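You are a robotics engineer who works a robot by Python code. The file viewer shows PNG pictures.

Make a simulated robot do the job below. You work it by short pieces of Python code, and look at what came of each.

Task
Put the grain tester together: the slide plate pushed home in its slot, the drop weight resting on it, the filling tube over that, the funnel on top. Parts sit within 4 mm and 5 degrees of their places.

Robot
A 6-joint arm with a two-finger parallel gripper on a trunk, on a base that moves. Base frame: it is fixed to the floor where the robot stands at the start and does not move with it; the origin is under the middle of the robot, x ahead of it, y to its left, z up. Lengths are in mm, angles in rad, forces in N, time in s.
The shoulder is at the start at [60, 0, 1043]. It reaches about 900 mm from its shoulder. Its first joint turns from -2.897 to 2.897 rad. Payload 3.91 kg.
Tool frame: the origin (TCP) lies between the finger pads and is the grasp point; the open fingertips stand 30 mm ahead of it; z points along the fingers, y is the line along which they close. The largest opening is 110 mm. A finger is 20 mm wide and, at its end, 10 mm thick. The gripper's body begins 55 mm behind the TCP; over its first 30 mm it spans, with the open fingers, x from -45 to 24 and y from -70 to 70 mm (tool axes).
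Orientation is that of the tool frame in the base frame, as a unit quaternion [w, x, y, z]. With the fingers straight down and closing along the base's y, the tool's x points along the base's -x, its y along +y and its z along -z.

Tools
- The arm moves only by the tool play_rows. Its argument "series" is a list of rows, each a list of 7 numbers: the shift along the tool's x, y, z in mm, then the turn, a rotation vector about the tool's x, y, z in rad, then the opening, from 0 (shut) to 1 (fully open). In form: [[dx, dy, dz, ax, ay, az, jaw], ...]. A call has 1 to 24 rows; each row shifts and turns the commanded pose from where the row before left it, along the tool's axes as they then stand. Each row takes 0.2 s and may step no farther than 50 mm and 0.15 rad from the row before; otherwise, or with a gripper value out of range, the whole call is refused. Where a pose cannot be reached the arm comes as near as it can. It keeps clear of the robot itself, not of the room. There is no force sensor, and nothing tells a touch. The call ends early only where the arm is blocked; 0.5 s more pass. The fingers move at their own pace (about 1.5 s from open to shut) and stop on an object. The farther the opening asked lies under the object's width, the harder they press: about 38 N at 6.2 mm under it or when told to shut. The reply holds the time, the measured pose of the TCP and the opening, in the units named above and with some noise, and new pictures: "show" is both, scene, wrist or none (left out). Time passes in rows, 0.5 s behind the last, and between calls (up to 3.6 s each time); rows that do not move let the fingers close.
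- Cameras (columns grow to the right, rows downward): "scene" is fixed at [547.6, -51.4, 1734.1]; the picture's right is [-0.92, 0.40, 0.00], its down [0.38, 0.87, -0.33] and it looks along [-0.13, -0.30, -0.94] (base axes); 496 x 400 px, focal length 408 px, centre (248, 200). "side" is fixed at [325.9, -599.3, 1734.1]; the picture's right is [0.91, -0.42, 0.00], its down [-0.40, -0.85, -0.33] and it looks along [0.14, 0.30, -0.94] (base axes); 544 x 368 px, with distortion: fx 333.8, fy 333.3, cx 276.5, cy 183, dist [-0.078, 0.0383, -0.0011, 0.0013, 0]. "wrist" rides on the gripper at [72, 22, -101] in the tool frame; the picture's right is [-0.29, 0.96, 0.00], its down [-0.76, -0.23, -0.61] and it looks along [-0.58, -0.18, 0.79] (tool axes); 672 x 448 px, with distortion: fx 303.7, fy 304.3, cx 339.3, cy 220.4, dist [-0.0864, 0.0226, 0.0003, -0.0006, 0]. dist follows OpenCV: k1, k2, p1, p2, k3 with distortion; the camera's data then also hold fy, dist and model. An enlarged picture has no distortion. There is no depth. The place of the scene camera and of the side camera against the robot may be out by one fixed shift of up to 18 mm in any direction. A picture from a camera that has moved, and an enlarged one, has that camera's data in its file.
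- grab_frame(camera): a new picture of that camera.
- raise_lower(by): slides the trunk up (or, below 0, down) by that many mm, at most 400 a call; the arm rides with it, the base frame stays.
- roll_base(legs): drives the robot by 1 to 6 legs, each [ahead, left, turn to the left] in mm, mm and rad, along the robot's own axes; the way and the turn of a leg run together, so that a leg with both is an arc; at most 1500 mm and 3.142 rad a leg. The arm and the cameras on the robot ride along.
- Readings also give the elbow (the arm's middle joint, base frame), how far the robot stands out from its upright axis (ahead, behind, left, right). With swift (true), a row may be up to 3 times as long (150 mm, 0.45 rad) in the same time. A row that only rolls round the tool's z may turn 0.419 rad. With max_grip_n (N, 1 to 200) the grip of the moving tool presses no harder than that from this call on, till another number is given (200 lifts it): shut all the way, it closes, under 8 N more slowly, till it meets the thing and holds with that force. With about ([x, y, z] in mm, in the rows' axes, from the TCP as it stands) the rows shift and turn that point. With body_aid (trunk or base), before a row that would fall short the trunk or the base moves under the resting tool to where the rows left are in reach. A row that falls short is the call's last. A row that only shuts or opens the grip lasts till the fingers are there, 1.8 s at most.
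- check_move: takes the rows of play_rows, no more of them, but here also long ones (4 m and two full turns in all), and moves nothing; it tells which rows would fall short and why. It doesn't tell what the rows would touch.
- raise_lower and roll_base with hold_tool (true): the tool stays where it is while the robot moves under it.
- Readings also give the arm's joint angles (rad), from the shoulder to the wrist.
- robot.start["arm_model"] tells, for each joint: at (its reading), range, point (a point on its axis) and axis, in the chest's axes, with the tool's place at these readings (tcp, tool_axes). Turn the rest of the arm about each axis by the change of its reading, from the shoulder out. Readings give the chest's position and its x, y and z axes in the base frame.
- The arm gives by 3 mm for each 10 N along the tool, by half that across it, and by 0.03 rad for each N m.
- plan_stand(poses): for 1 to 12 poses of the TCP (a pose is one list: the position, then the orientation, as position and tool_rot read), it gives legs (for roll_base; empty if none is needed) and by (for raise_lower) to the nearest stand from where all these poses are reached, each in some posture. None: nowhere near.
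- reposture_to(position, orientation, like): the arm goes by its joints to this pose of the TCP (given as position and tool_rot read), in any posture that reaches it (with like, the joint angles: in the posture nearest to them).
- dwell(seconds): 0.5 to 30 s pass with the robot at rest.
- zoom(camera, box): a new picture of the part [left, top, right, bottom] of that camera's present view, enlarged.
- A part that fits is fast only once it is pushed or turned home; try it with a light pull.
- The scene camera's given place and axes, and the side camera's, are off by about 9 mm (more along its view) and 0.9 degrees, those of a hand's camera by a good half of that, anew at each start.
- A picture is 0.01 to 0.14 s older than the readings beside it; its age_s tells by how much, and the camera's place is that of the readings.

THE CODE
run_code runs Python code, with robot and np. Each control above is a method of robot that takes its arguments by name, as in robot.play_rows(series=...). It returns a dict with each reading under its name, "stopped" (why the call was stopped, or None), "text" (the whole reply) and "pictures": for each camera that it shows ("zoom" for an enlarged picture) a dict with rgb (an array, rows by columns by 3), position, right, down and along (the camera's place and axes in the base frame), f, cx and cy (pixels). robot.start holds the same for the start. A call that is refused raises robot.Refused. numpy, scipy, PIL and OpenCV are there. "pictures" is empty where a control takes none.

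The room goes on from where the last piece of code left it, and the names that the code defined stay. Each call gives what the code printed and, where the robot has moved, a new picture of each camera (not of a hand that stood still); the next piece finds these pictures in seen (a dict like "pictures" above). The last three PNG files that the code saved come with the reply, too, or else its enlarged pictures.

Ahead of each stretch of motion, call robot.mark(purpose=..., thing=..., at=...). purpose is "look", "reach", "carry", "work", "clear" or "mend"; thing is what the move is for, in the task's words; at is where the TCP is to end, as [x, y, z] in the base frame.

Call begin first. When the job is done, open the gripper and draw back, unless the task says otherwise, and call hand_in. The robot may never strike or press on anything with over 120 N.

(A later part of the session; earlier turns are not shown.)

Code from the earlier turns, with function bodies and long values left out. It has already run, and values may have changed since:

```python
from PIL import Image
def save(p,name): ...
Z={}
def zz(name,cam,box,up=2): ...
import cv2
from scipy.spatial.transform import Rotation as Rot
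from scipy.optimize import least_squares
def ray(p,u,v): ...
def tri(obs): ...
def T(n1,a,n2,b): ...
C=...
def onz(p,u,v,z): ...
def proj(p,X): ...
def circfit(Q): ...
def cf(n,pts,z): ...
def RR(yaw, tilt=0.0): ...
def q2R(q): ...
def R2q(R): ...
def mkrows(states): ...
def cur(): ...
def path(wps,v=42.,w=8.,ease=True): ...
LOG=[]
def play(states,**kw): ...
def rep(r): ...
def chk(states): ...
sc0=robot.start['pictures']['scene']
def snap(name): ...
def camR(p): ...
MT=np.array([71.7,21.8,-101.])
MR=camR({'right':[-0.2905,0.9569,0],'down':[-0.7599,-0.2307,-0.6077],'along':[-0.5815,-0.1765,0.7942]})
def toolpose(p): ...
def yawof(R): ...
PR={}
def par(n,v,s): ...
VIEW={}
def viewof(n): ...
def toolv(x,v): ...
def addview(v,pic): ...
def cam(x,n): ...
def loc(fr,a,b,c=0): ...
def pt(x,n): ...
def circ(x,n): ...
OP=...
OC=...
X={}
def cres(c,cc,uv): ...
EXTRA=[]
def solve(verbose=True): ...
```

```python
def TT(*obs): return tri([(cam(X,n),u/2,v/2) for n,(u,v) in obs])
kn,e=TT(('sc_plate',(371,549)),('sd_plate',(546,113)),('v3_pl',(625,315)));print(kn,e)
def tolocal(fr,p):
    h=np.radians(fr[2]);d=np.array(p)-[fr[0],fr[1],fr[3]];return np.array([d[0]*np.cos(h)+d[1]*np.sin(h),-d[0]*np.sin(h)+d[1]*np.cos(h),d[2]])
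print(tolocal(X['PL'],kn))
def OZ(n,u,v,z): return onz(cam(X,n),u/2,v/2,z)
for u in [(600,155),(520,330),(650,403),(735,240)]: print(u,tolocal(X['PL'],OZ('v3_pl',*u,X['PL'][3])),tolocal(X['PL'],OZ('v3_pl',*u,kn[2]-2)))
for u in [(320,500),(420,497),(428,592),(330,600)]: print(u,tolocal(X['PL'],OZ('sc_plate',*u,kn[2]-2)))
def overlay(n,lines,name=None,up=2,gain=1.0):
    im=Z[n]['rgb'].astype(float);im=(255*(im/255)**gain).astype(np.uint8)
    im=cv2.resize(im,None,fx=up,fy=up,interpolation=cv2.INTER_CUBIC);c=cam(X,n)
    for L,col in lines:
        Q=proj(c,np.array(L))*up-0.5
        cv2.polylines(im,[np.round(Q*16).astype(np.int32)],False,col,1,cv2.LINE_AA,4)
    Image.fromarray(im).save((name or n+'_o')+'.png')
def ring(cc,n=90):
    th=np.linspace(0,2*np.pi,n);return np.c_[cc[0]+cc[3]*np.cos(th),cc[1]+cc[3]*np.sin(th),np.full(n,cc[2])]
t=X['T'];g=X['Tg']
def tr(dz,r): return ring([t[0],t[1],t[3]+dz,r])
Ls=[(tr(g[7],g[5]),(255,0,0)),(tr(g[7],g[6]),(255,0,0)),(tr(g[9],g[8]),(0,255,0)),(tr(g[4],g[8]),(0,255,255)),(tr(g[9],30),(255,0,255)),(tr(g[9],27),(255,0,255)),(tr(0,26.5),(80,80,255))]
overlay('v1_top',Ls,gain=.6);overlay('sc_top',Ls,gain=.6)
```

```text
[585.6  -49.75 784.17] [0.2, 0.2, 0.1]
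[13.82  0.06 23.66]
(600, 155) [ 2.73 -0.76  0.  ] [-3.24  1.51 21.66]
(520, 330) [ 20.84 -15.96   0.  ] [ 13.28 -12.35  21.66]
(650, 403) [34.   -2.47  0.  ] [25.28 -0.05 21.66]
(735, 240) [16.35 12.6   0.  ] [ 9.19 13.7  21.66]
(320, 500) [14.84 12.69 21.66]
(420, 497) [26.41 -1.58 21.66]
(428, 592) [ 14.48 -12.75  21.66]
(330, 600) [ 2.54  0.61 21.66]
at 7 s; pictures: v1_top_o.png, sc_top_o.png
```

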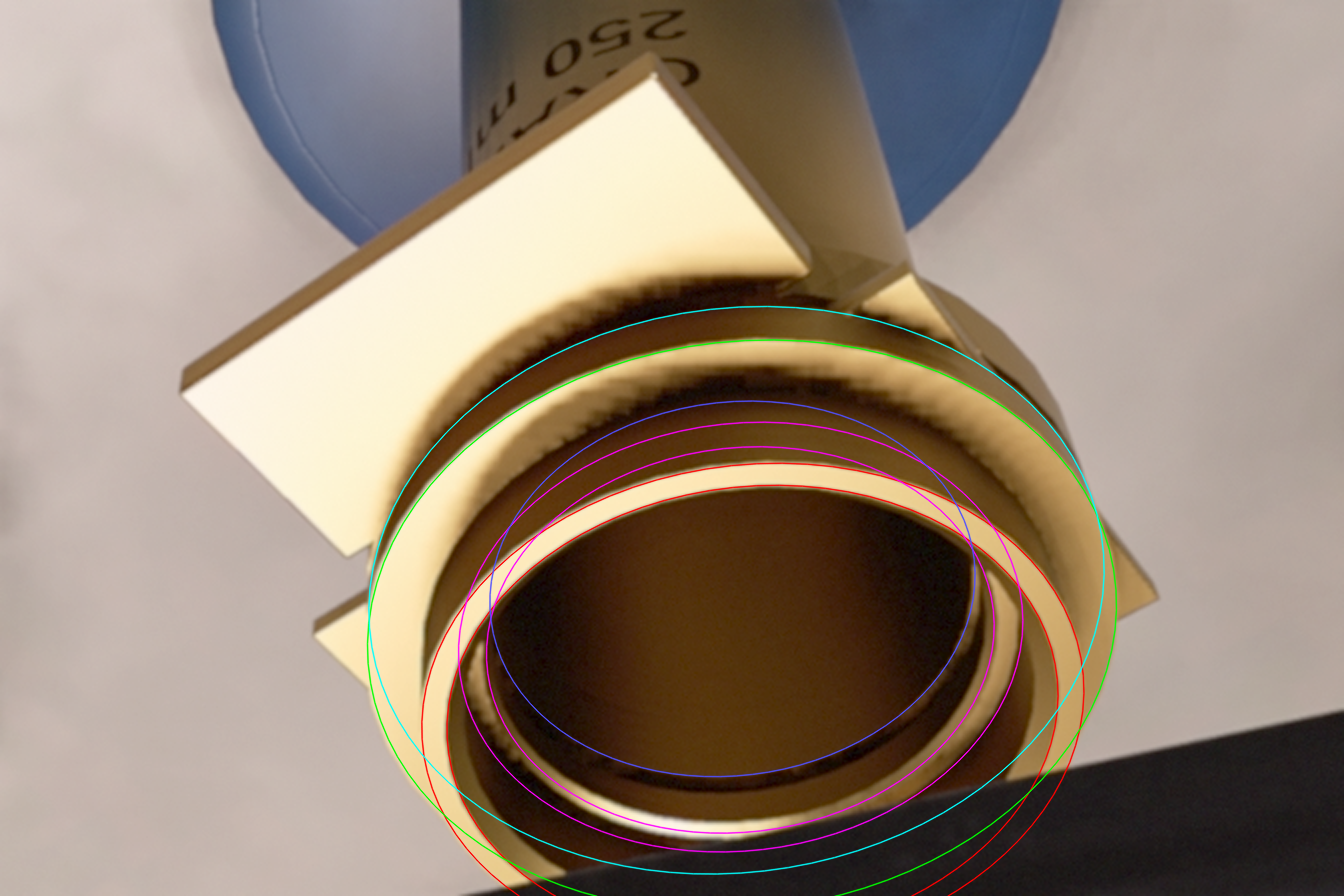

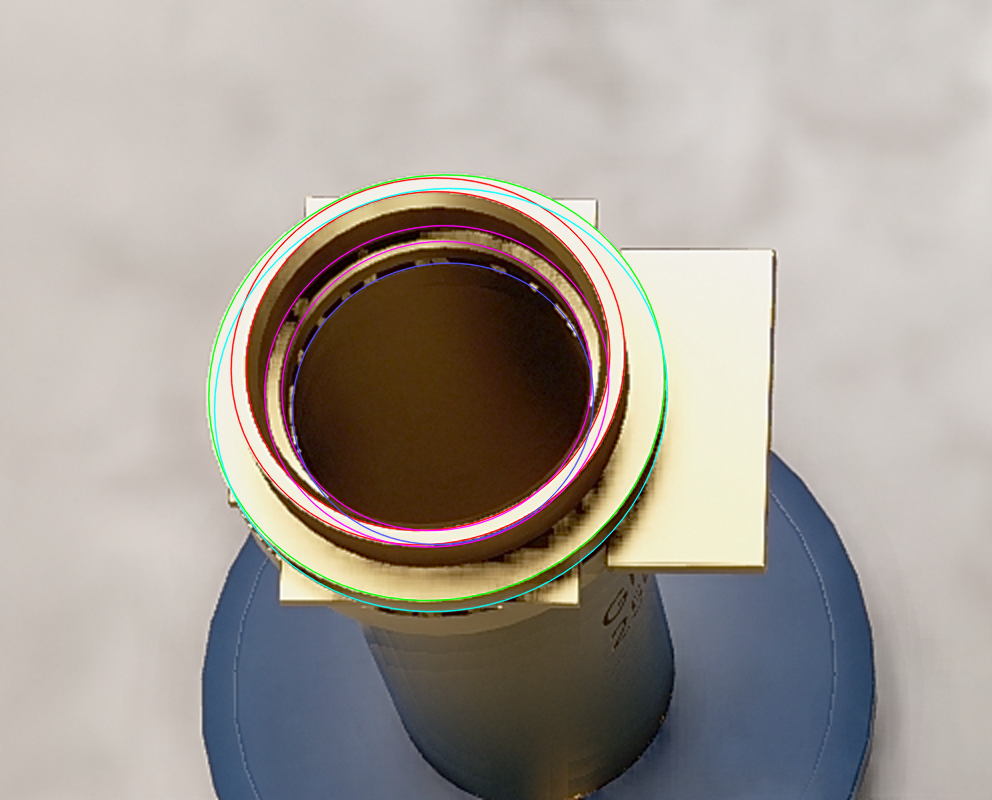

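```python
robot.mark(purpose='reach',thing='slide plate',at=[585.6,-49.7,794.5])
r=play(path([[585.6,-49.2,832,-151.1,0,0.45]],v=30))
r=snap('v4')
zz('v4_pl','wrist',[255,100,445,270])
print(toolpose(Z['v4_pl'])[0],yawof(toolpose(Z['v4_pl'])[1]),np.degrees(toolpose(Z['v4_pl'])[1][:2,2]))
```

```text
t 8.1 pos [586.2, -49.1, 830.5] cmd [585.6 -49.2 832. ] err [ 0.6  0.1 -1.5] rot err(deg,base) [ 0.    0.   -0.08] grip 49.5 trunk [-483.0, 107.0] q [0.093, 0.976, 0.0, 1.274, -0.002, 0.894, 2.545] base [2.1, 1.6, 0.002]
v4_pl (448, 672, 3) 785.3 306.9 318.2
[586.25 -48.67 833.11] -151.00900385485483 [-0.15 -0.05]
at 8 s; pictures: scene, wrist, side, v4_pl.png
```

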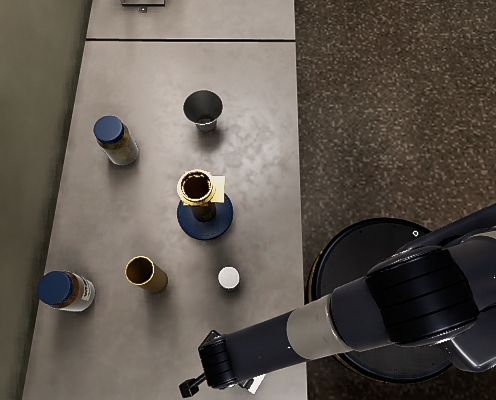

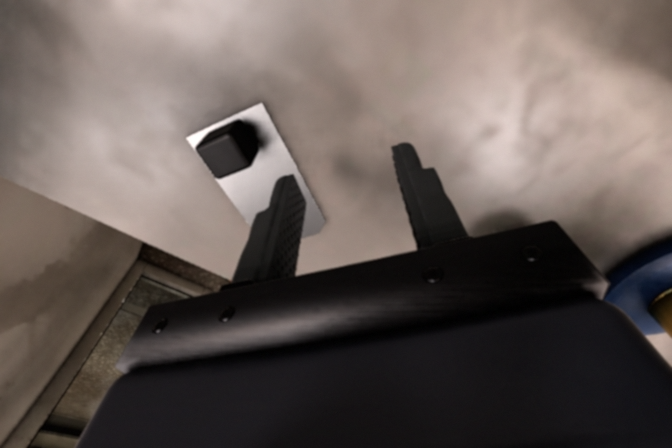

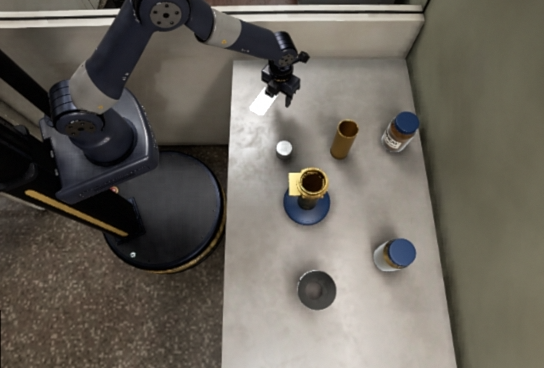

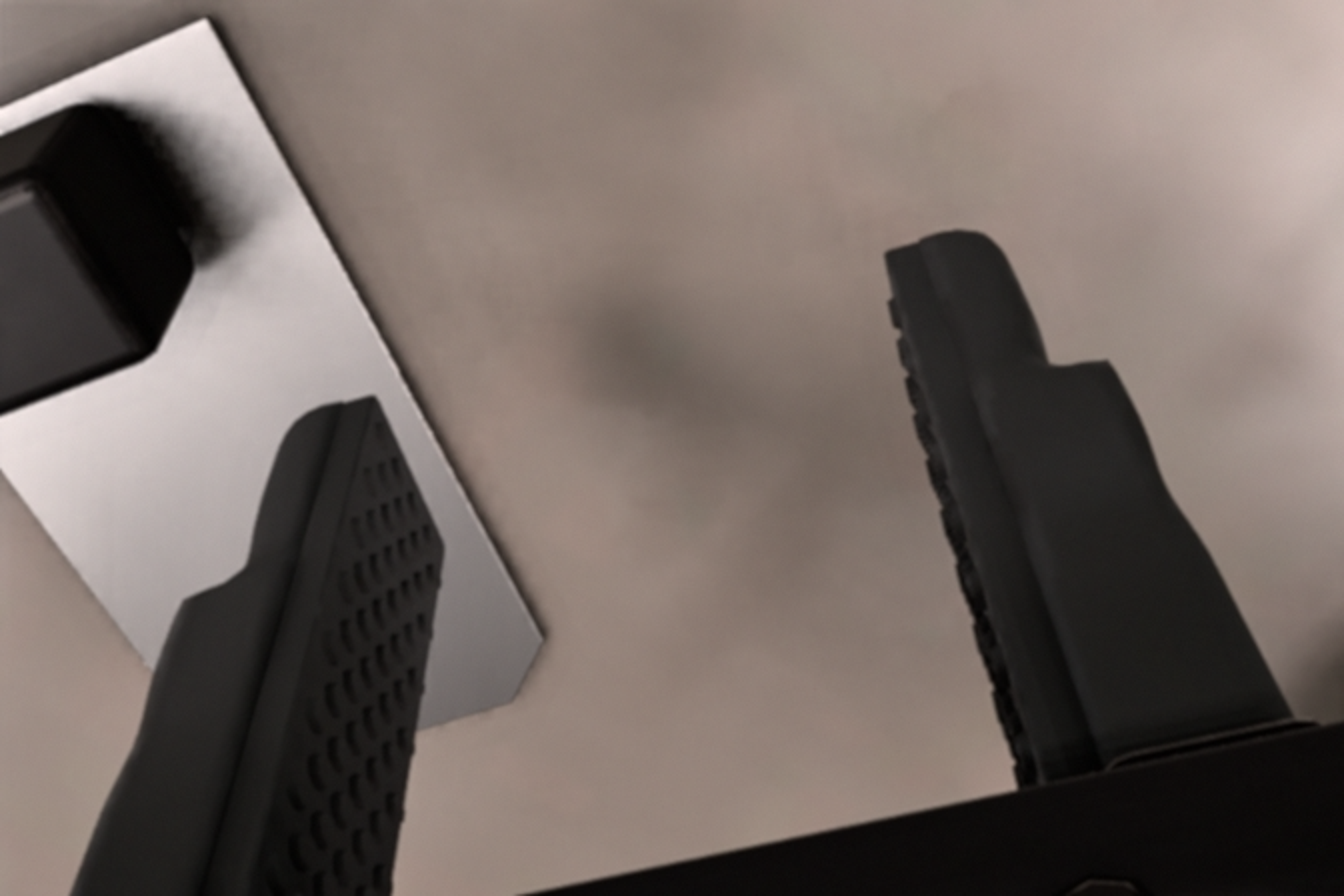

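```python
zz('v4_pl2','wrist',[170,90,340,250])
zz('sd_pl4','side',[230,60,321,135])
a=robot.grab_frame(camera='scene')['pictures']['scene']['rgb'];b=sc0['rgb']
Image.fromarray(np.hstack([b,a,np.clip(np.abs(a.astype(int)-b)*3,0,255).astype(np.uint8)])).save('diff.png')
for n,us in [('v4_pl',[(207,17),(543,640),(514,699)])]:
    for u in us: print(OZ(n,*u,X['PL'][3]))
```

```text
v4_pl2 (448, 672, 3) 820.4 572.9 366.1
sd_pl4 (371, 544, 3) 1622.4 277.3 605.1
[601.46   4.75 760.51]
[522.57 -47.48 760.51]
[510.61 -45.21 760.51]
at 8 s; pictures: v4_pl2.png, sd_pl4.png, diff.png
```

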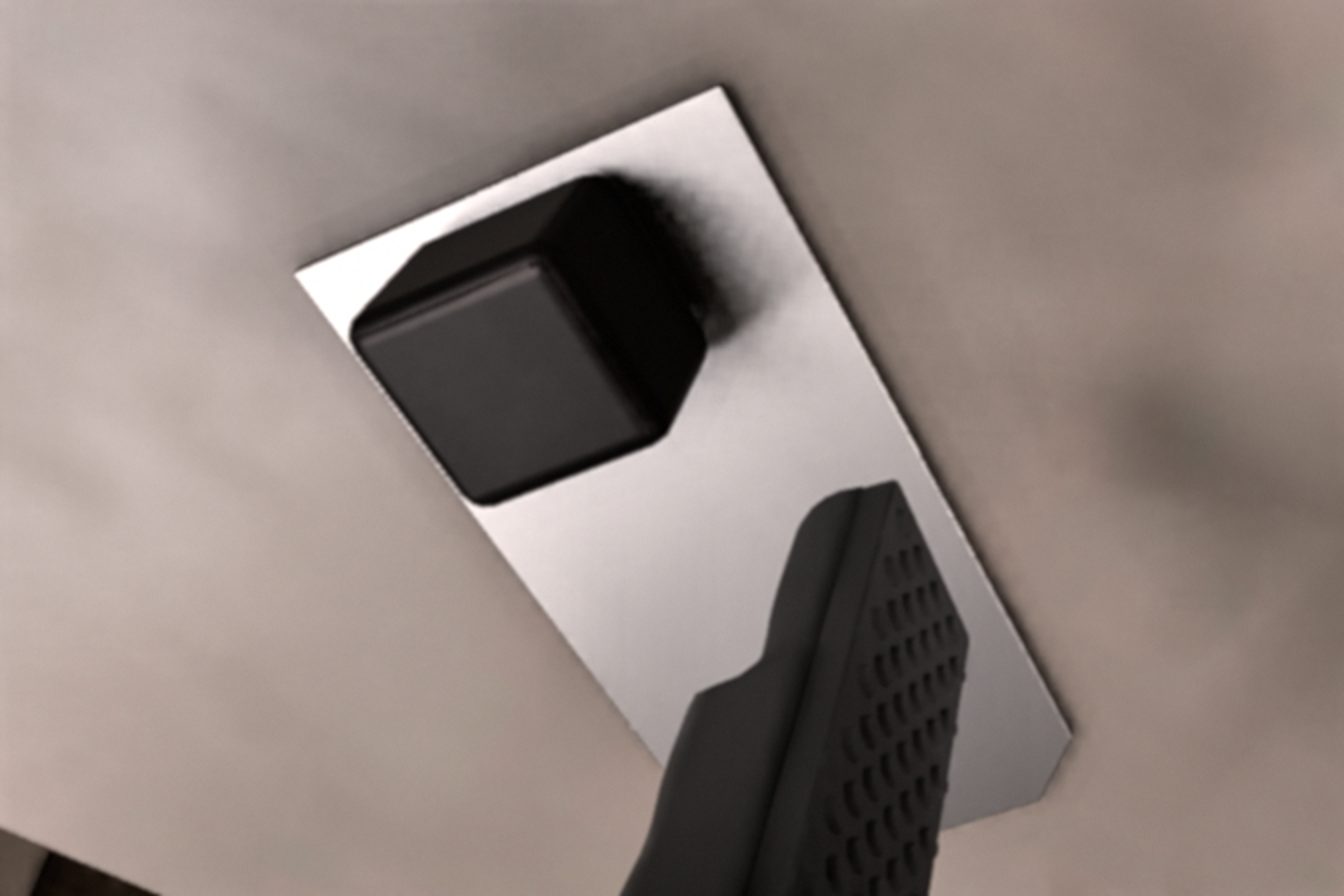

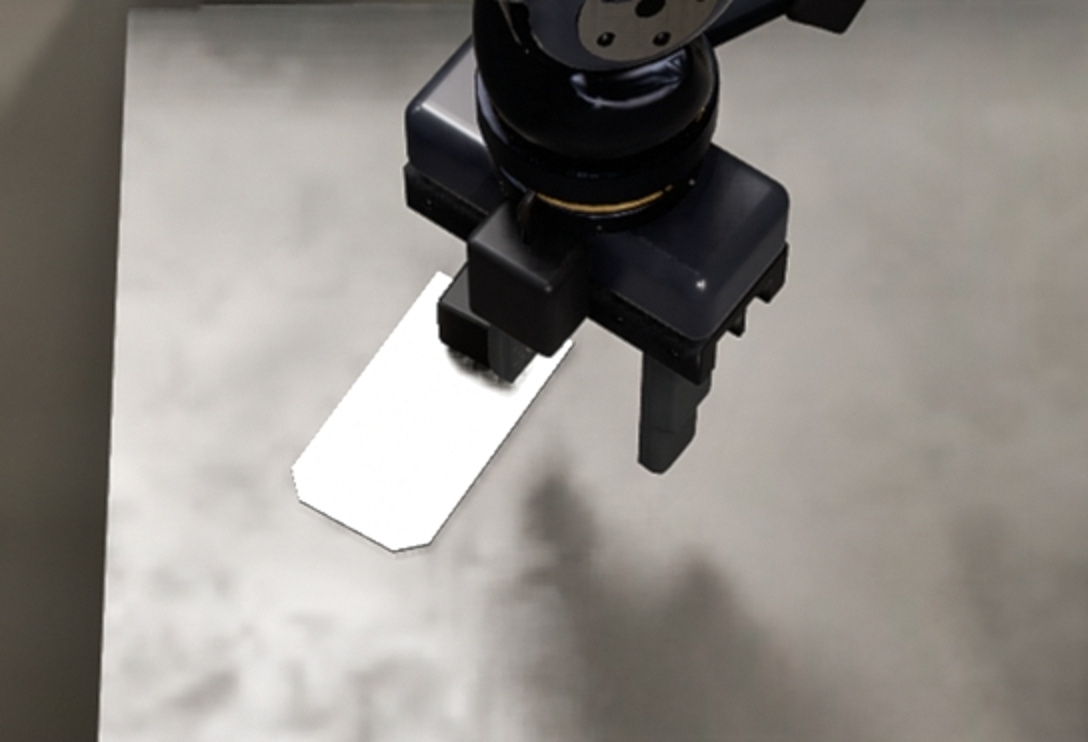

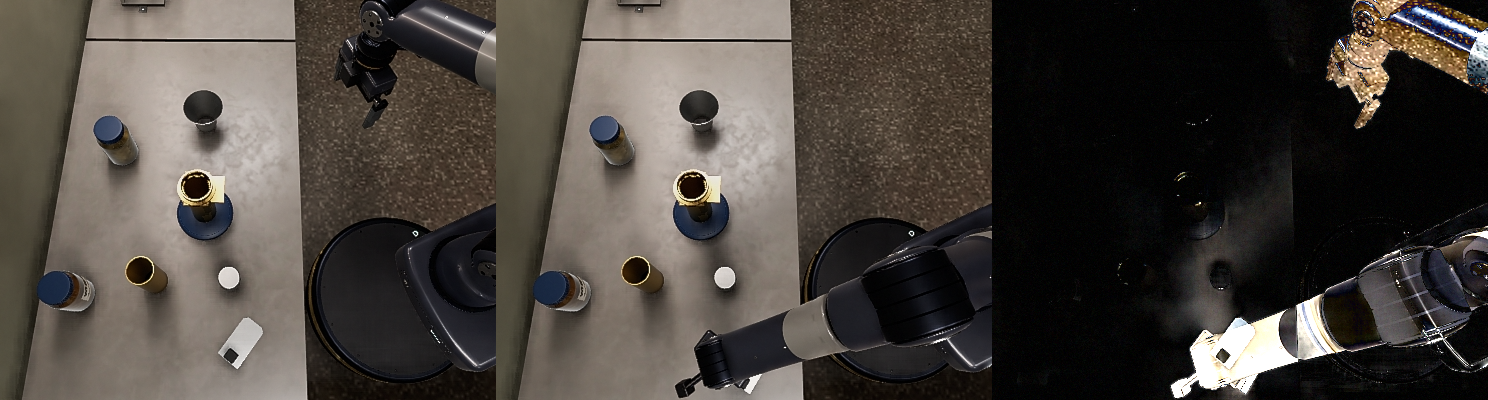

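```python
addview('v4','v4_pl')
par('PL2',[586,28,-146.5],50)
def plc(x,n):
    L,hw,ca,cb=x['PLg']
    return {'b1':(0,hw),'b2':(0,-hw),'s1':(L-ca,hw),'s2':(L-ca,-hw),'f1':(L,hw-cb),'f2':(L,-hw+cb)}[n]
def pl2(n): return lambda x:loc(np.r_[x['PL2'],x['PL'][3]],*plc(x,n))
OP+=[('v4_pl',pl2(k),u,2) for k,u in dict(b1=(207,17),s1=(543,640),f1=(514,699)).items()]
OP+=[('v4_pl2',pl2(k),u,2) for k,u in dict(b1=(720,86),b2=(295,274),s1=(1072,737),f1=(1041,798)).items()]
OP+=[('sd_pl4',pl2(k),u,1.5) for k,u in dict(b1=(573,343),b2=(439,272),s1=(431,544),f1=(394,550),f2=(300,499),s2=(292,469)).items()]
def fing(v,w,sa,sb):
    def f(x):
        p,R=toolv(x,v);a=x['fing'];return p+R@np.array([sa*a[0],sb*(a[1]-55.1+w/2),a[2]])
    return f
OP+=[('v4_pl',fing('v4',49.5,1,-1),(375,396),3),('v4_pl',fing('v4',49.5,-1,-1),(444,545),3),('v4_pl',fing('v4',49.5,1,1),(884,251),3)]
OP+=[('sd_pl4',fing('v4',49.5,-1,1),(639,463),3),('sd_pl4',fing('v4',49.5,-1,-1),(511,382),3)]
solve()
fr=np.r_[X['PL2'],X['PL'][3]];kn=loc(fr,13.8,0,24);print(kn)
```

```text
sd_pl4 <function pl2.<locals>.<lambda> at 0x7f234c3f5800> [-0.35 -2.51]
  sd_pl4 <function pl2.<locals>.<lambda> at 0x7f234c3f4c20> [-1.4  -2.34]
  sd_pl4 <function fing.<locals>.f at 0x7f234c3f45e0> [5.24 2.9 ]
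  sd_pl4 <function fing.<locals>.f at 0x7f234c3f4680> [7.69 6.09]
  v1_top col_o [-2.03  5.31  0.14 -0.97 -1.49  0.54  2.91]
  v1_top disc [-0.83 -1.65 -2.01  0.51 -4.51  3.14  0.32]
  v2_top2 disc [-0.21  0.74  0.49 -1.17  0.71  9.4  -2.56]
  v1_tube U [0.02 2.02 4.66 3.72]
  v2_w W [-1.21 -2.85  1.34  2.96 -6.55]
cost 59.63143798042104 304
scene [-9.98 -9.83  3.29  0.13 -0.19 -0.25] +- [2.58 2.58 1.48 0.16 0.16 0.1 ]
side [ -4.99  -4.34 -11.38   0.47   0.28  -0.02] +- [1.86 1.97 2.31 0.12 0.14 0.1 ]
wrist [ 3.53 -1.48 -6.96  0.34 -0.04  0.29] +- [0.45 0.38 0.87 0.1  0.13 0.1 ]
fing [ 9.61 55.91 30.2 ] +- [0.14 0.18 0.7 ]
T [ 515.5  -383.22  -24.34  933.3 ] +- [0.4  0.49 0.12 1.02]
Tg [57.74 29.63 25.94 37.9   2.75 33.9  31.3  21.12 39.81  8.85] +- [0.18 0.13 0.1  0.12 0.27 0.14 0.13 0.29 0.16 0.34]
PL [ 597.88  -42.23 -151.1   760.95] +- [0.4  0.56 0.13 0.98]
PLg [102.68  27.89   8.75   8.85] +- [0.25 0.1  0.17 0.14]
W [ 523.98 -205.61  798.19   24.15] +- [0.38 0.44 1.23 0.12]
U [ 685.87 -274.57  908.42   28.96] +- [0.56 0.47 1.14 0.11]
F [ 419.1  -618.62  842.28   49.86] +- [0.81 1.07 1.81 0.21]
p_w0 [ 0.02 -0.09  0.04 -0.   -0.   -0.  ] +- [0.39 0.38 0.39 0.06 0.06 0.06]
p_v1 [-0.3  -0.08  0.19 -0.02 -0.02 -0.  ] +- [0.36 0.32 0.33 0.06 0.05 0.05]
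p_v2 [ 0.68  0.53 -0.13  0.04 -0.01 -0.02] +- [0.38 0.35 0.32 0.06 0.05 0.05]
p_v3 [-0.2   0.64  0.24  0.03  0.02 -0.01] +- [0.32 0.49 0.36 0.06 0.06 0.05]
p_v4 [-0.05 -2.09 -0.35 -0.04 -0.01  0.01] +- [0.33 0.63 0.38 0.06 0.06 0.06]
PL2 [ 586.04   25.51 -146.28] +- [0.45 0.74 0.15]
[574.56  17.85 784.95]
at 8 s; pictures: none, as the robot has not moved
```

```python
AM=robot.start['arm_model']
def fk(r):
    q=np.array(r['joint angles'])-np.array(AM['at']);p=np.array(AM['tcp'],float);R=np.array(AM['tool_axes']).T
    for i in range(6,-1,-1):
        a=np.array(AM['axis'][i]);
        if np.linalg.norm(a)<.5:continue
        M=Rot.from_rotvec(a/np.linalg.norm(a)*q[i]).as_matrix();o=np.array(AM['point'][i]);p=o+M@(p-o);R=M@R
    Cx=np.array(r['chest axes']).T
    return np.array(r['chest position'])+Cx@p,Cx@R,p
cm={'w0':[162.6,-393.3,1057.5,0,0],'v1':[445,-315,1035,-45,0],'v2':[525,-268,1030,-92,0],'v3':[592,-55,900,-148,0],'v4':[585.6,-49.2,832,-151.1,0]}
rd={'w0':robot.start,'v1':LOG[0],'v2':LOG[1],'v3':LOG[2],'v4':LOG[3]}
for v in cm:
    c=np.array(cm[v]);Rc=RR(*c[3:]);r=rd[v];p,R,pc=fk(r);tp,tR=toolpose(Z[VIEW[v]]);bp,bR=toolv(X,v)
    e=lambda R:np.degrees(Rot.from_matrix(R@Rc.T).as_rotvec())
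    print(v,'read',np.array(r['position'])-c[:3],e(q2R(r['tool_rot'])),'| fk',p-c[:3],e(R),'| cam',tp-c[:3],e(tR),'| BA',bp-c[:3],'chest',r['chest position'])
```

```text
w0 read [0. 0. 0.] [0. 0. 0.] | fk [ 1.18  0.26 -0.28] [ 0.02  0.   -0.01] | cam [ 0.41 -0.36 -1.18] [-0.03 -0.01  0.  ] | BA [ 0.43 -0.45 -1.14] chest [0.4, -0.1, 1043.6]
v1 read [ 1.5  0.7 -0.5] [ 0.04  0.11 -0.03] | fk [ 1.34  0.75 -0.75] [ 0.01  0.06 -0.1 ] | cam [ 1.33 -0.82 -0.82] [ 0.04  0.11 -0.14] | BA [ 1.03 -0.91 -0.63] chest [0.1, 0.2, 1042.4]
v2 read [2.  1.3 0.3] [ 0.24 -0.09 -0.11] | fk [ 1.61  0.89 -0.17] [ 0.04 -0.09 -0.05] | cam [ 0.19 -1.37  0.32] [ 0.06 -0.01 -0.04] | BA [ 0.87 -0.84  0.18] chest [0.3, 0.3, 1042.4]
v3 read [ 1.4 -0.5 -1.3] [0.08 0.14 0.05] | fk [-0.32 -1.11 -0.6 ] [0.13 0.18 0.02] | cam [-0.22 -0.67 -0.23] [0.22 0.27 0.04] | BA [-0.42 -0.03  0.01] chest [-0.2, -0.2, 1043.0]
v4 read [ 0.6  0.1 -1.5] [ 0.    0.   -0.08] | fk [-1.5  -0.13 -0.16] [-0.11  0.21  0.02] | cam [0.65 0.53 1.11] [-0.05  0.15  0.09] | BA [ 0.61 -1.55  0.76] chest [-0.2, -0.2, 1043.0]
at 8 s; pictures: none, as the robot has not moved
```

```python
OFF=np.array([0.6,-0.1,-0.4]);FP={}
def fuse(v,c,r,pic):
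    c=np.array(c,float);Rc=RR(*c[3:5]);p,R,_=fk(r);tp,tR=toolpose(Z[pic])
    e=lambda R:Rot.from_matrix(R@Rc.T).as_rotvec()
    ps=np.array([r['position'],p,tp,c[:3]+OFF]);w=1/np.array([.7,.9,.7,.55])**2
    rs=np.array([e(q2R(r['tool_rot'])),e(R),e(tR),np.zeros(3)]);w2=1/np.array([.1,.07,.07,.2])**2
    FP[v]=(w@ps/w.sum(),Rot.from_rotvec(w2@rs/w2.sum()).as_matrix()@Rc)
    VIEW[v]=pic;par('p_'+v,np.zeros(6),[.42,.42,.42,.0009,.0009,.0009])
    print(v,'fused-cmd',FP[v][0]-c[:3],np.degrees(e(FP[v][1])))
def toolv(x,v):
    p,R=FP[v];d=x.get('p_'+v,np.zeros(6));return p+d[:3],Rot.from_rotvec(d[3:]).as_matrix()@R
for v in cm: fuse(v,cm[v],rd[v],VIEW[v])
solve()
fr=np.r_[X['PL2'],X['PL'][3]];kn=loc(fr,13.8,0,24);print(kn)
```

```text
w0 fused-cmd [ 0.5  -0.09 -0.47] [-0. -0. -0.]
v1 fused-cmd [ 1.09  0.04 -0.57] [ 0.03  0.08 -0.1 ]
v2 fused-cmd [ 0.98  0.07 -0.03] [ 0.09 -0.06 -0.05]
v3 fused-cmd [ 0.46 -0.47 -0.6 ] [0.15 0.2  0.03]
v4 fused-cmd [ 0.31  0.09 -0.27] [-0.06  0.14  0.03]
  sd_pl4 <function fing.<locals>.f at 0x7f234c3f45e0> [4.72 3.77]
  sd_pl4 <function fing.<locals>.f at 0x7f234c3f4680> [7.76 6.94]
  v1_top col_o [-2.1   5.49  0.5  -0.79 -1.66  0.35  2.46]
  v1_top disc [-0.87 -1.53 -1.85  0.27 -4.6   3.09  0.17]
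  v2_top2 disc [-0.33  0.72  0.61 -1.21  0.66  9.58 -2.22]
  v1_tube U [-0.6   1.63  4.85  3.24]
cost 51.941465649552434 304
scene [-8.65 -7.04  3.33 -0.   -0.12 -0.23] +- [2.56 2.51 1.53 0.16 0.16 0.1 ]
side [-4.35 -3.21 -9.46  0.36  0.33  0.01] +- [1.85 1.93 2.31 0.12 0.14 0.1 ]
wrist [ 3.66 -1.15 -6.62  0.47 -0.15  0.31] +- [0.45 0.38 0.87 0.1  0.12 0.1 ]
fing [ 9.6  55.88 30.2 ] +- [0.14 0.19 0.7 ]
T [ 515.85 -382.91  -24.3   932.67] +- [0.38 0.48 0.12 1.01]
Tg [57.9  29.73 26.   38.01  2.76 34.01 31.39 21.13 39.92  8.82] +- [0.17 0.12 0.1  0.12 0.27 0.14 0.13 0.29 0.16 0.34]
PL [ 597.93  -41.76 -151.09  759.92] +- [0.42 0.61 0.13 0.98]
PLg [102.74  27.92   8.77   8.86] +- [0.25 0.1  0.17 0.14]
W [ 524.13 -205.2   797.09   24.17] +- [0.38 0.45 1.22 0.12]
U [ 686.42 -274.    907.61   29.  ] +- [0.55 0.48 1.14 0.11]
F [ 419.22 -619.13  842.     49.98] +- [0.81 1.06 1.81 0.21]
p_w0 [ 0.03 -0.03  0.01 -0.   -0.   -0.  ] +- [0.4  0.4  0.41 0.05 0.05 0.05]
p_v1 [-0.17  0.01  0.01 -0.   -0.01 -0.01] +- [0.35 0.32 0.33 0.05 0.05 0.05]
p_v2 [ 0.45  0.1   0.06  0.01 -0.   -0.01] +- [0.35 0.32 0.33 0.05 0.05 0.05]
p_v3 [-0.49  1.04  0.04  0.03  0.02 -0.  ] +- [0.37 0.57 0.36 0.05 0.05 0.05]
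p_v4 [ 0.19 -1.3  -0.12 -0.03 -0.01  0.  ] +- [0.36 0.62 0.37 0.05 0.05 0.05]
PL2 [ 585.97   25.84 -146.38] +- [0.47 0.74 0.15]
[574.48  18.2  783.92]
at 8 s; pictures: none, as the robot has not moved
```

```python
robot.mark(purpose='mend',thing='slide plate',at=[574.5,18.4,794.5])
r=play(path([[575.5,8,830,-147,0,0.45],[574.0,18.5,818,-146.4,0,0.45]],v=30))
zz('v5_pl','wrist',[255,100,445,270]);fuse('v5',cur(),r,'v5_pl')
zz('sd_pl5','side',[230,60,321,135])
```

```text
t 9.4 pos [573.9, 18.7, 817.4] cmd [574.   18.5 818. ] err [-0.1  0.2 -0.6] rot err(deg,base) [ 0.22  0.07 -0.25] grip 49.5 trunk [-483.0, 107.0] q [-0.035, 0.979, 0.0, 1.328, 0.005, 0.836, 2.592] base [2.1, 1.6, 0.002]
v5_pl (448, 672, 3) 785.3 306.9 318.2
v5 fused-cmd [ 0.19 -0.18 -0.56] [ 0.18  0.09 -0.23]
sd_pl5 (371, 544, 3) 1622.4 277.3 605.1
at 9 s; pictures: scene, wrist, side, v5_pl.png, sd_pl5.png
```

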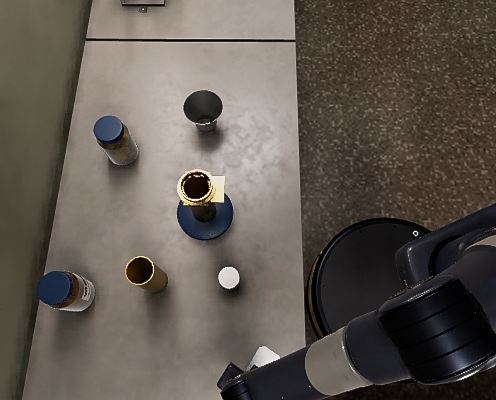

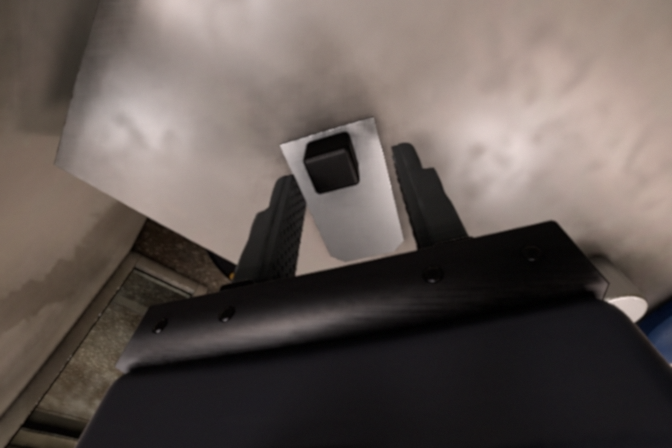

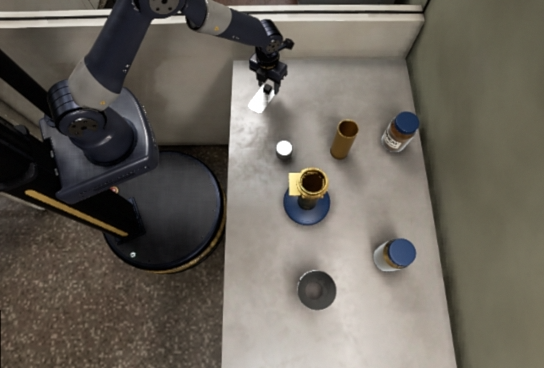

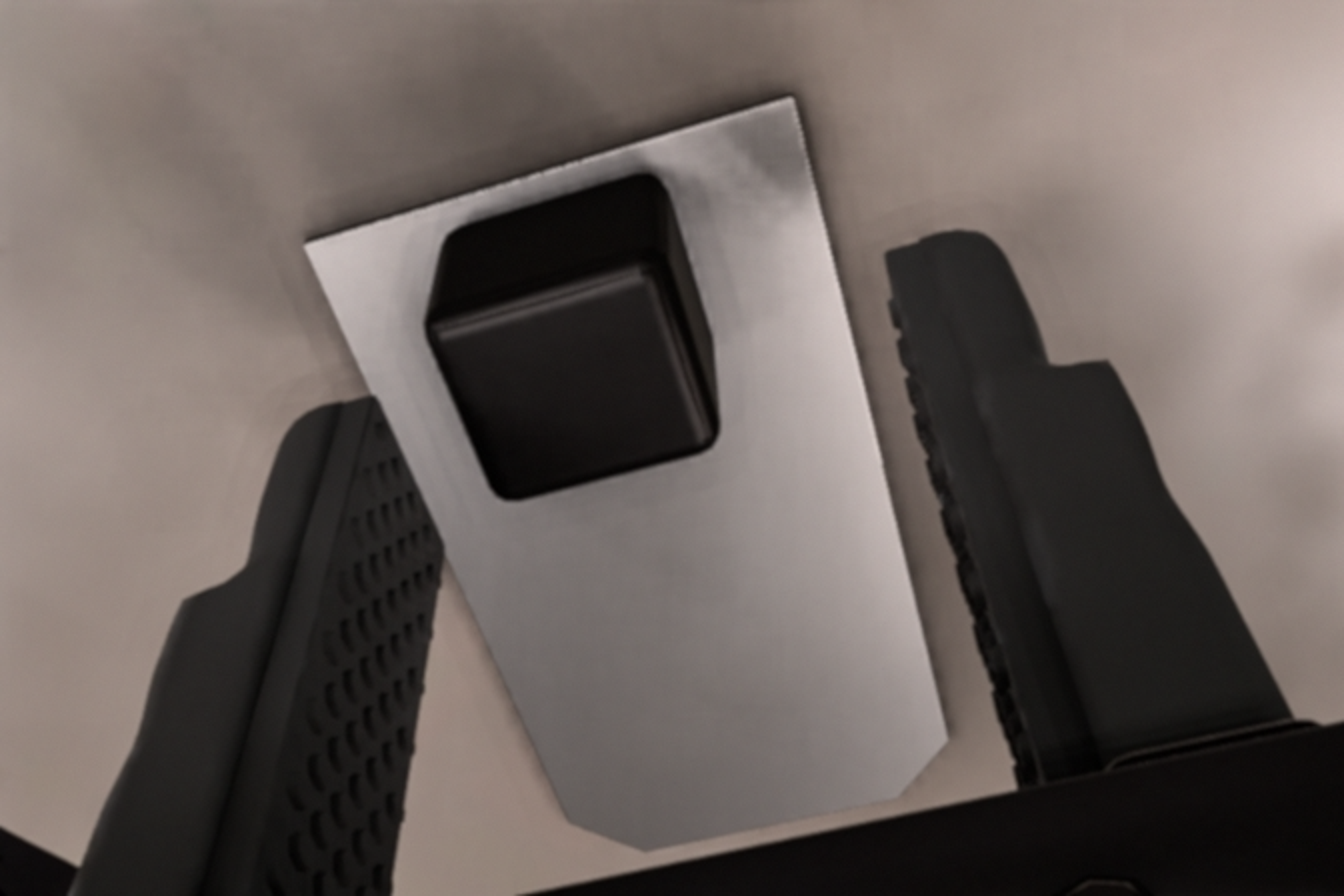

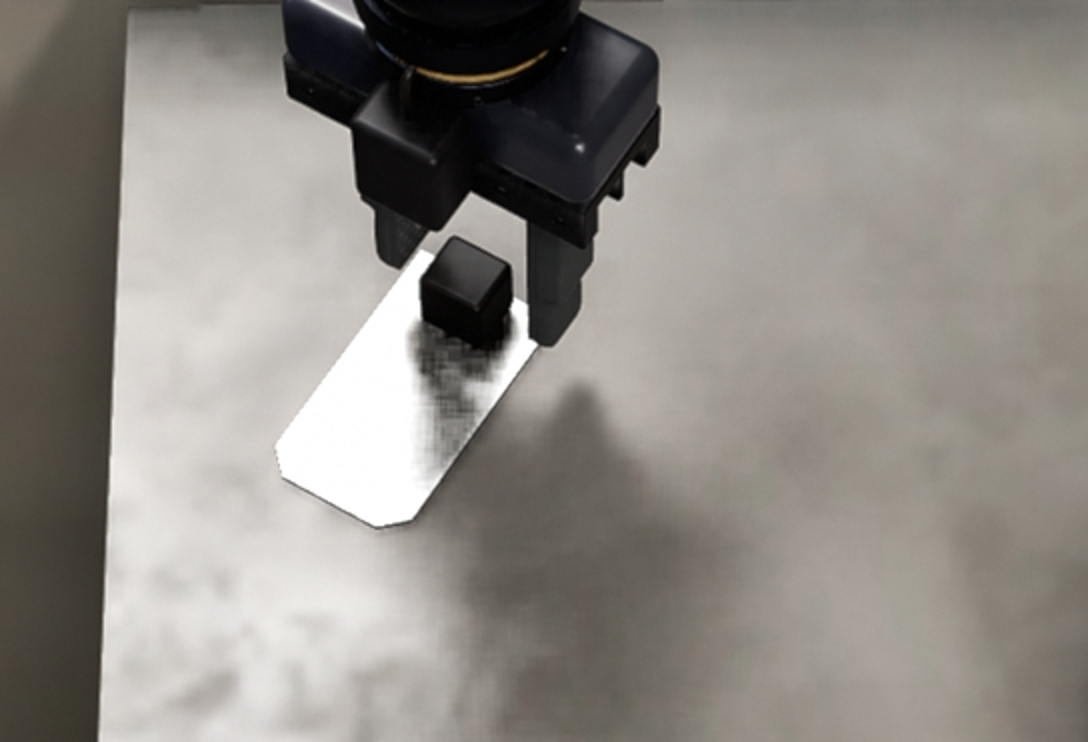

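```python
OP=[o for o in OP if not(o[0]=='sd_pl4' and 'pl2' in getattr(o[1],'__qualname__',''))]
par('PL3',[586,36,-146.],50)
def pl3(n): return lambda x:loc(np.r_[x['PL3'],x['PL'][3]],*plc(x,n))
OP+=[('v5_pl',pl3(k),u,2) for k,u in dict(b1=(793,97),b2=(304,244),s1=(948,740),f1=(898,796),f2=(646,851),s2=(569,820)).items()]
OP+=[('sd_pl5',pl3(k),u,1.5) for k,u in dict(b2=(421,250),s1=(413,520),f1=(377,526),f2=(282,476),s2=(275,446)).items()]
OP+=[('sd_pl5',fing('v5',49.5,-1,1),(528,338),3)]
solve()
fr=np.r_[X['PL3'],X['PL'][3]];kn=loc(fr,13.8,0,24);print(kn)
tp,tR=toolv(X,'v5');print('knob top in tool',tR.T@(kn-tp))
```

```text
v1_top col_o [-2.37  5.21  0.4  -0.78 -1.56  0.47  2.19]
  v1_top disc [-1.02 -1.68 -1.81  0.33 -4.52  3.4   0.29]
  v2_top2 disc [-0.4   0.64  0.7  -1.    0.72  9.68 -2.71]
  v1_tube U [-1.08  1.9   5.29  2.24]
cost 37.818458296920504 325
scene [-10.03  -4.98   1.13  -0.21  -0.21  -0.26] +- [2.51 2.45 1.29 0.15 0.15 0.1 ]
side [ -5.94   1.14 -10.18   0.12   0.19  -0.03] +- [1.81 1.77 2.22 0.11 0.14 0.09]
wrist [ 4.26 -1.1  -6.73  0.47 -0.34  0.35] +- [0.41 0.37 0.83 0.1  0.11 0.1 ]
fing [ 9.63 55.98 30.18] +- [0.14 0.17 0.7 ]
T [ 515.68 -382.72  -24.33  933.84] +- [0.37 0.47 0.11 0.99]
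Tg [57.74 29.67 25.94 37.91  2.82 33.93 31.31 21.06 39.82  8.8 ] +- [0.16 0.12 0.09 0.12 0.26 0.14 0.12 0.29 0.16 0.34]
PL [ 598.03  -43.24 -151.13  760.93] +- [0.37 0.37 0.12 0.91]
PLg [102.53  27.84   8.8    8.84] +- [0.23 0.08 0.16 0.12]
W [ 524.24 -205.97  798.44   24.09] +- [0.35 0.36 1.17 0.12]
U [ 685.84 -274.29  908.87   28.92] +- [0.51 0.42 1.09 0.11]
F [ 419.38 -618.51  844.25   49.86] +- [0.78 1.03 1.74 0.2 ]
p_w0 [ 0.1   0.04 -0.05 -0.   -0.   -0.  ] +- [0.41 0.4  0.41 0.05 0.05 0.05]
p_v1 [-0.02 -0.07 -0.03 -0.01 -0.    0.  ] +- [0.34 0.32 0.33 0.05 0.05 0.05]
p_v2 [ 0.33 -0.1   0.12  0.01 -0.02 -0.03] +- [0.33 0.31 0.33 0.05 0.05 0.05]
p_v3 [-0.37 -0.19 -0.03 -0.    0.01  0.01] +- [0.34 0.33 0.34 0.05 0.05 0.05]
p_v4 [-0.13  0.06 -0.06  0.   -0.   -0.  ] +- [0.38 0.39 0.34 0.05 0.05 0.05]
PL2 [ 585.93   27.12 -146.48] +- [0.55 0.47 0.16]
p_v5 [ 0.12  0.29  0.05  0.01  0.   -0.  ] +- [0.35 0.37 0.33 0.05 0.05 0.05]
PL3 [ 584.6    33.88 -146.53] +- [0.41 0.42 0.15]
[573.09  26.27 784.93]
knob top in tool [ 3.18 -6.96 32.59]
at 9 s; pictures: none, as the robot has not moved
```

```python
robot.mark(purpose='reach',thing='slide plate',at=[573.1,26.3,795])
st=[np.array(s,float) for s in [[573.0,25.2,811,-146.4,0,0.43],[572.8,26.4,801,-146.4,0,0.40],[572.8,26.4,795.3,-146.4,0,0.36],[572.8,26.4,795.3,-146.4,0,0.0]]]
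r=play(st)
zz('v6_pl','wrist',[255,120,445,280]);fuse('v6',cur(),r,'v6_pl')
zz('sd_pl6','side',[230,60,321,135])
```

```text
t 11.1 pos [573.5, 27.5, 795.2] cmd [572.8  26.4 795.3] err [ 0.7  1.1 -0.1] rot err(deg,base) [-0.19 -0.18 -0.14] grip 25.1 trunk [-483.0, 107.0] q [-0.052, 1.021, 0.0, 1.33, -0.003, 0.787, 2.613] base [2.1, 1.6, 0.002]
v6_pl (448, 672, 3) 836.6 305.1 281.7
v6 fused-cmd [ 0.22 -0.01 -0.13] [-0.18 -0.09 -0.18]
sd_pl6 (371, 544, 3) 1622.4 277.3 605.1
at 11 s; pictures: scene, wrist, side, v6_pl.png, sd_pl6.png
```

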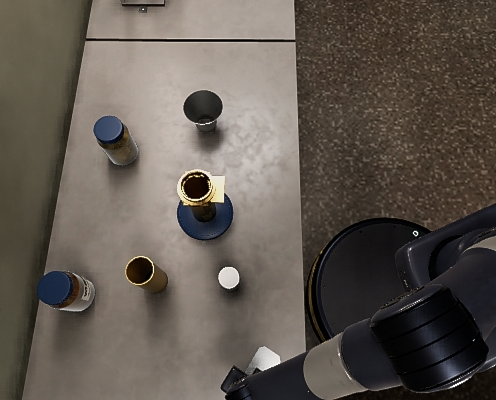

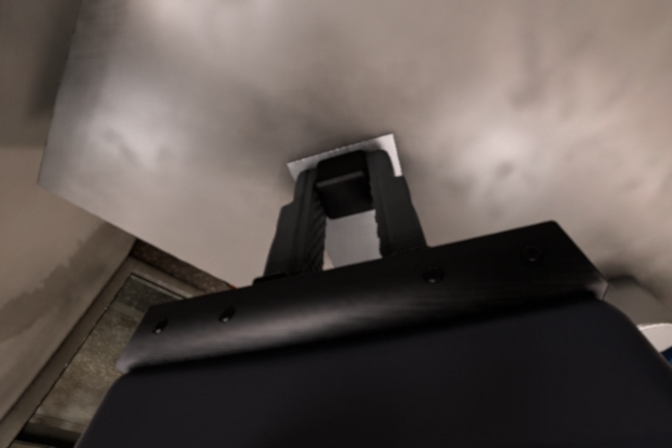

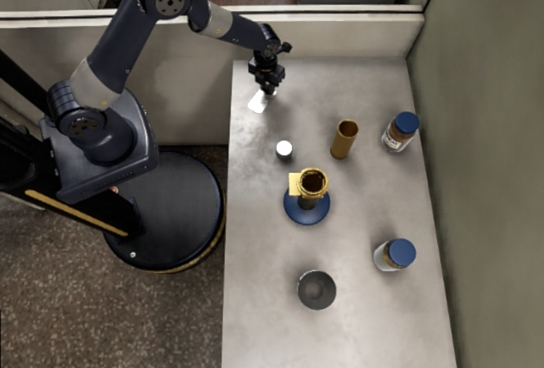

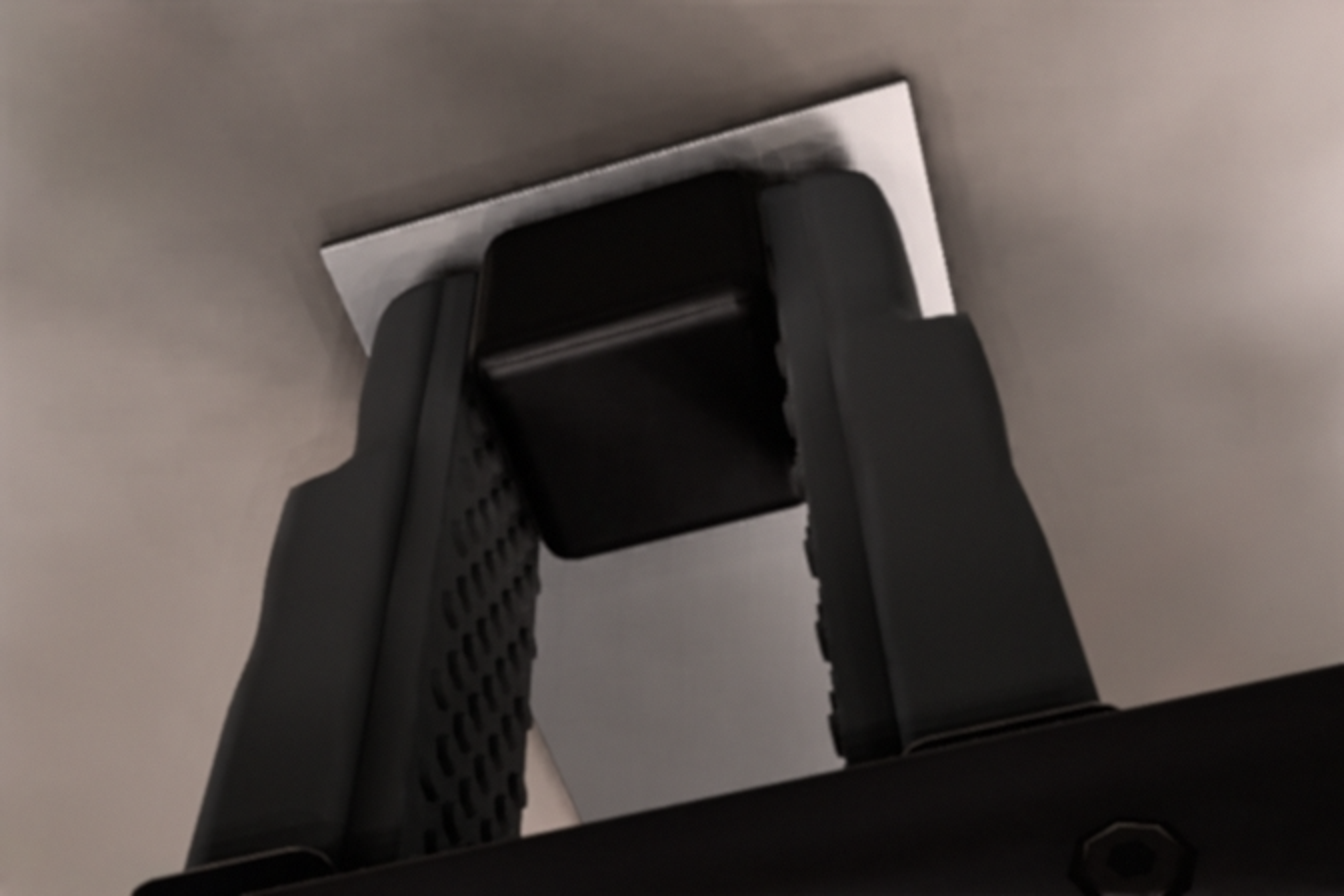

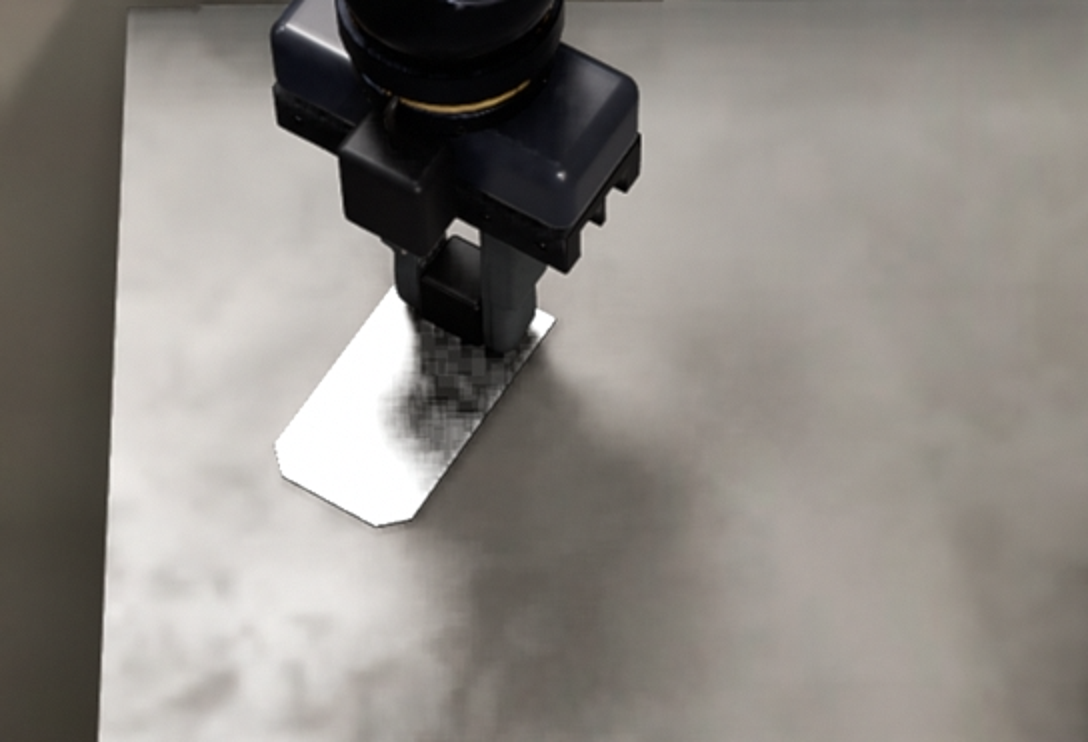

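```python
def pl4(n): return lambda x:loc(np.r_[x['PL4'],x['PL'][3]],*plc(x,n))
par('PL4',X['PL3'],50)
OP+=[('v6_pl',pl4(k),u,2) for k,u in dict(b1=(906,81),b2=(321,249)).items()]
OP+=[('sd_pl6',pl4(k),u,1.5) for k,u in dict(b1=(556,319),s1=(413,519),f1=(377,525),f2=(282,476),s2=(274,445)).items()]
solve(False);print(X['PL4'],X['PL'],X['T'],X['wrist'])
tp,tR=toolv(X,'v6');PLT={k:tR.T@(pl4(k)(X)-tp) for k in['b1','b2','s1','s2','f1','f2']};print(PLT)
t=X['T']
pre=loc(t,-48-88.7,0,34.25+1.5+7)-OFF;print(pre)
st=path([[568,18,845,-143,0,0],[480,-115,955,-88,0,0],[405,-270,990,-38,0,0],[*pre,t[2],0,0]])
for s in st:
    R=RR(s[3],s[4]);c=np.array([tolocal(t,s[:3]+R@v) for v in PLT.values()]);print(s[:4],'min r',np.hypot(c[:,0],c[:,1]).min().round(),'dz',c[:,2].min().round())
chk(st)
```

```text
cost 39.209284298373085 348
[ 584.89   34.2  -146.62] [ 598.08  -43.26 -151.13  760.87] [ 515.66 -382.71  -24.34  933.86] [ 4.23 -1.1  -6.74  0.01 -0.01  0.01]
{'b1': array([14.25, 27.87, 34.49]), 'b2': array([ 14.29, -27.82,  34.3 ]), 's1': array([-79.49,  27.8 ,  34.54]), 's2': array([-79.45, -27.89,  34.34]), 'f1': array([-88.27,  18.96,  34.51]), 'f2': array([-88.24, -19.07,  34.38])}
[ 390.51 -326.27  977.01]
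[ 571.48   23.99  815.   -145.43] min r 339.0 dz -153.0
[ 566.04   14.77  853.1  -141.67] min r 326.0 dz -115.0
[ 554.39   -2.68  881.9  -134.22] min r 304.0 dz -86.0
[ 542.17  -20.24  900.74 -126.64] min r 281.0 dz -68.0
[ 529.85  -37.92  915.16 -119.07] min r 259.0 dz -53.0
[ 517.52  -55.86  927.01 -111.49] min r 238.0 dz -41.0
[ 505.25  -74.2   937.15 -103.91] min r 219.0 dz -31.0
[493.1  -93.12 946.1  -96.33] min r 200.0 dz -22.0
[ 481.17 -112.96  954.22  -88.75] min r 182.0 dz -14.0
[ 469.28 -133.81  962.02  -81.17] min r 165.0 dz -6.0
[ 457.17 -155.31  969.55  -73.6 ] min r 147.0 dz 1.0
[ 445.09 -177.64  976.45  -66.02] min r 128.0 dz 8.0
[ 433.3  -200.95  982.32  -58.44] min r 110.0 dz 14.0
[ 422.07 -225.41  986.77  -50.86] min r 93.0 dz 18.0
[ 411.65 -251.18  989.42  -43.28] min r 78.0 dz 21.0
[ 402.31 -278.62  989.44  -35.7 ] min r 65.0 dz 21.0
[ 394.23 -309.87  982.04  -28.13] min r 55.0 dz 14.0
[ 390.51 -326.27  977.01  -24.34] min r 53.0 dz 9.0
every row is in reach
at 11 s; pictures: scene, wrist, side
```

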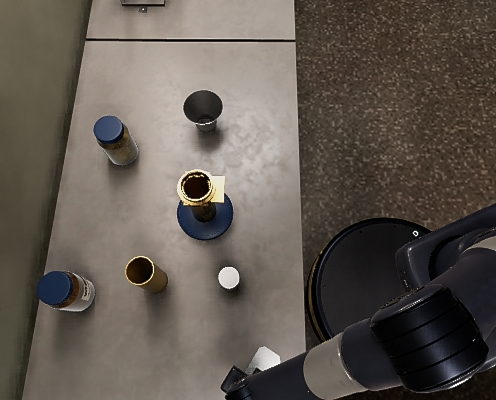

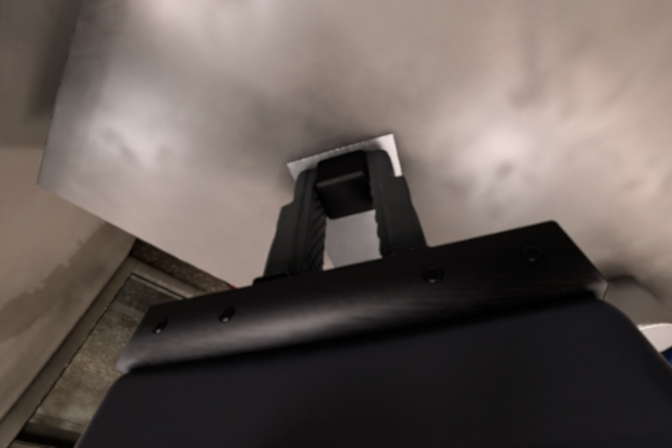

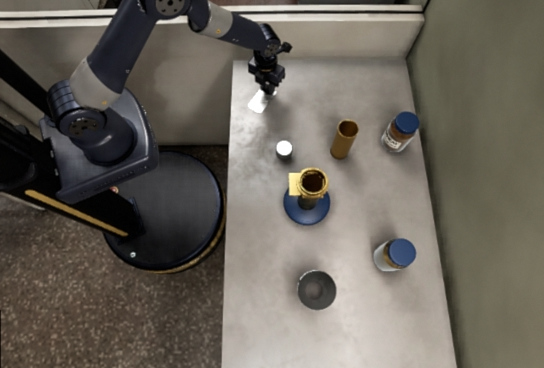

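```python
robot.mark(purpose='carry',thing='slide plate',at=[float(a) for a in pre])
r=play(st)
zz('v7_pl','wrist',[255,120,445,280]);fuse('v7',cur(),r,'v7_pl')
zz('sd_7','side',[248,155,339,216])
zz('sc_7','scene',[180,150,263,217])
```

```text
t 15.2 pos [391.2, -326.4, 976.1] cmd [ 390.51 -326.27  977.01] err [ 0.69 -0.13 -0.91] rot err(deg,base) [-0.06  0.25  0.1 ] grip 25.1 trunk [-483.0, 107.0] q [0.777, 0.595, 0.0, 1.447, -0.003, 1.101, -0.349] base [2.1, 1.6, 0.002]
v7_pl (448, 672, 3) 836.6 305.1 281.7
v7 fused-cmd [ 1.09 -0.26 -0.78] [-0.11  0.22 -0.02]
sd_7 (371, 544, 3) 1989.9 170.2 170.3
sc_7 (400, 496, 3) 2435.0 406.2 298.5
at 15 s; pictures: scene, wrist, side, v7_pl.png, sd_7.png, sc_7.png
```

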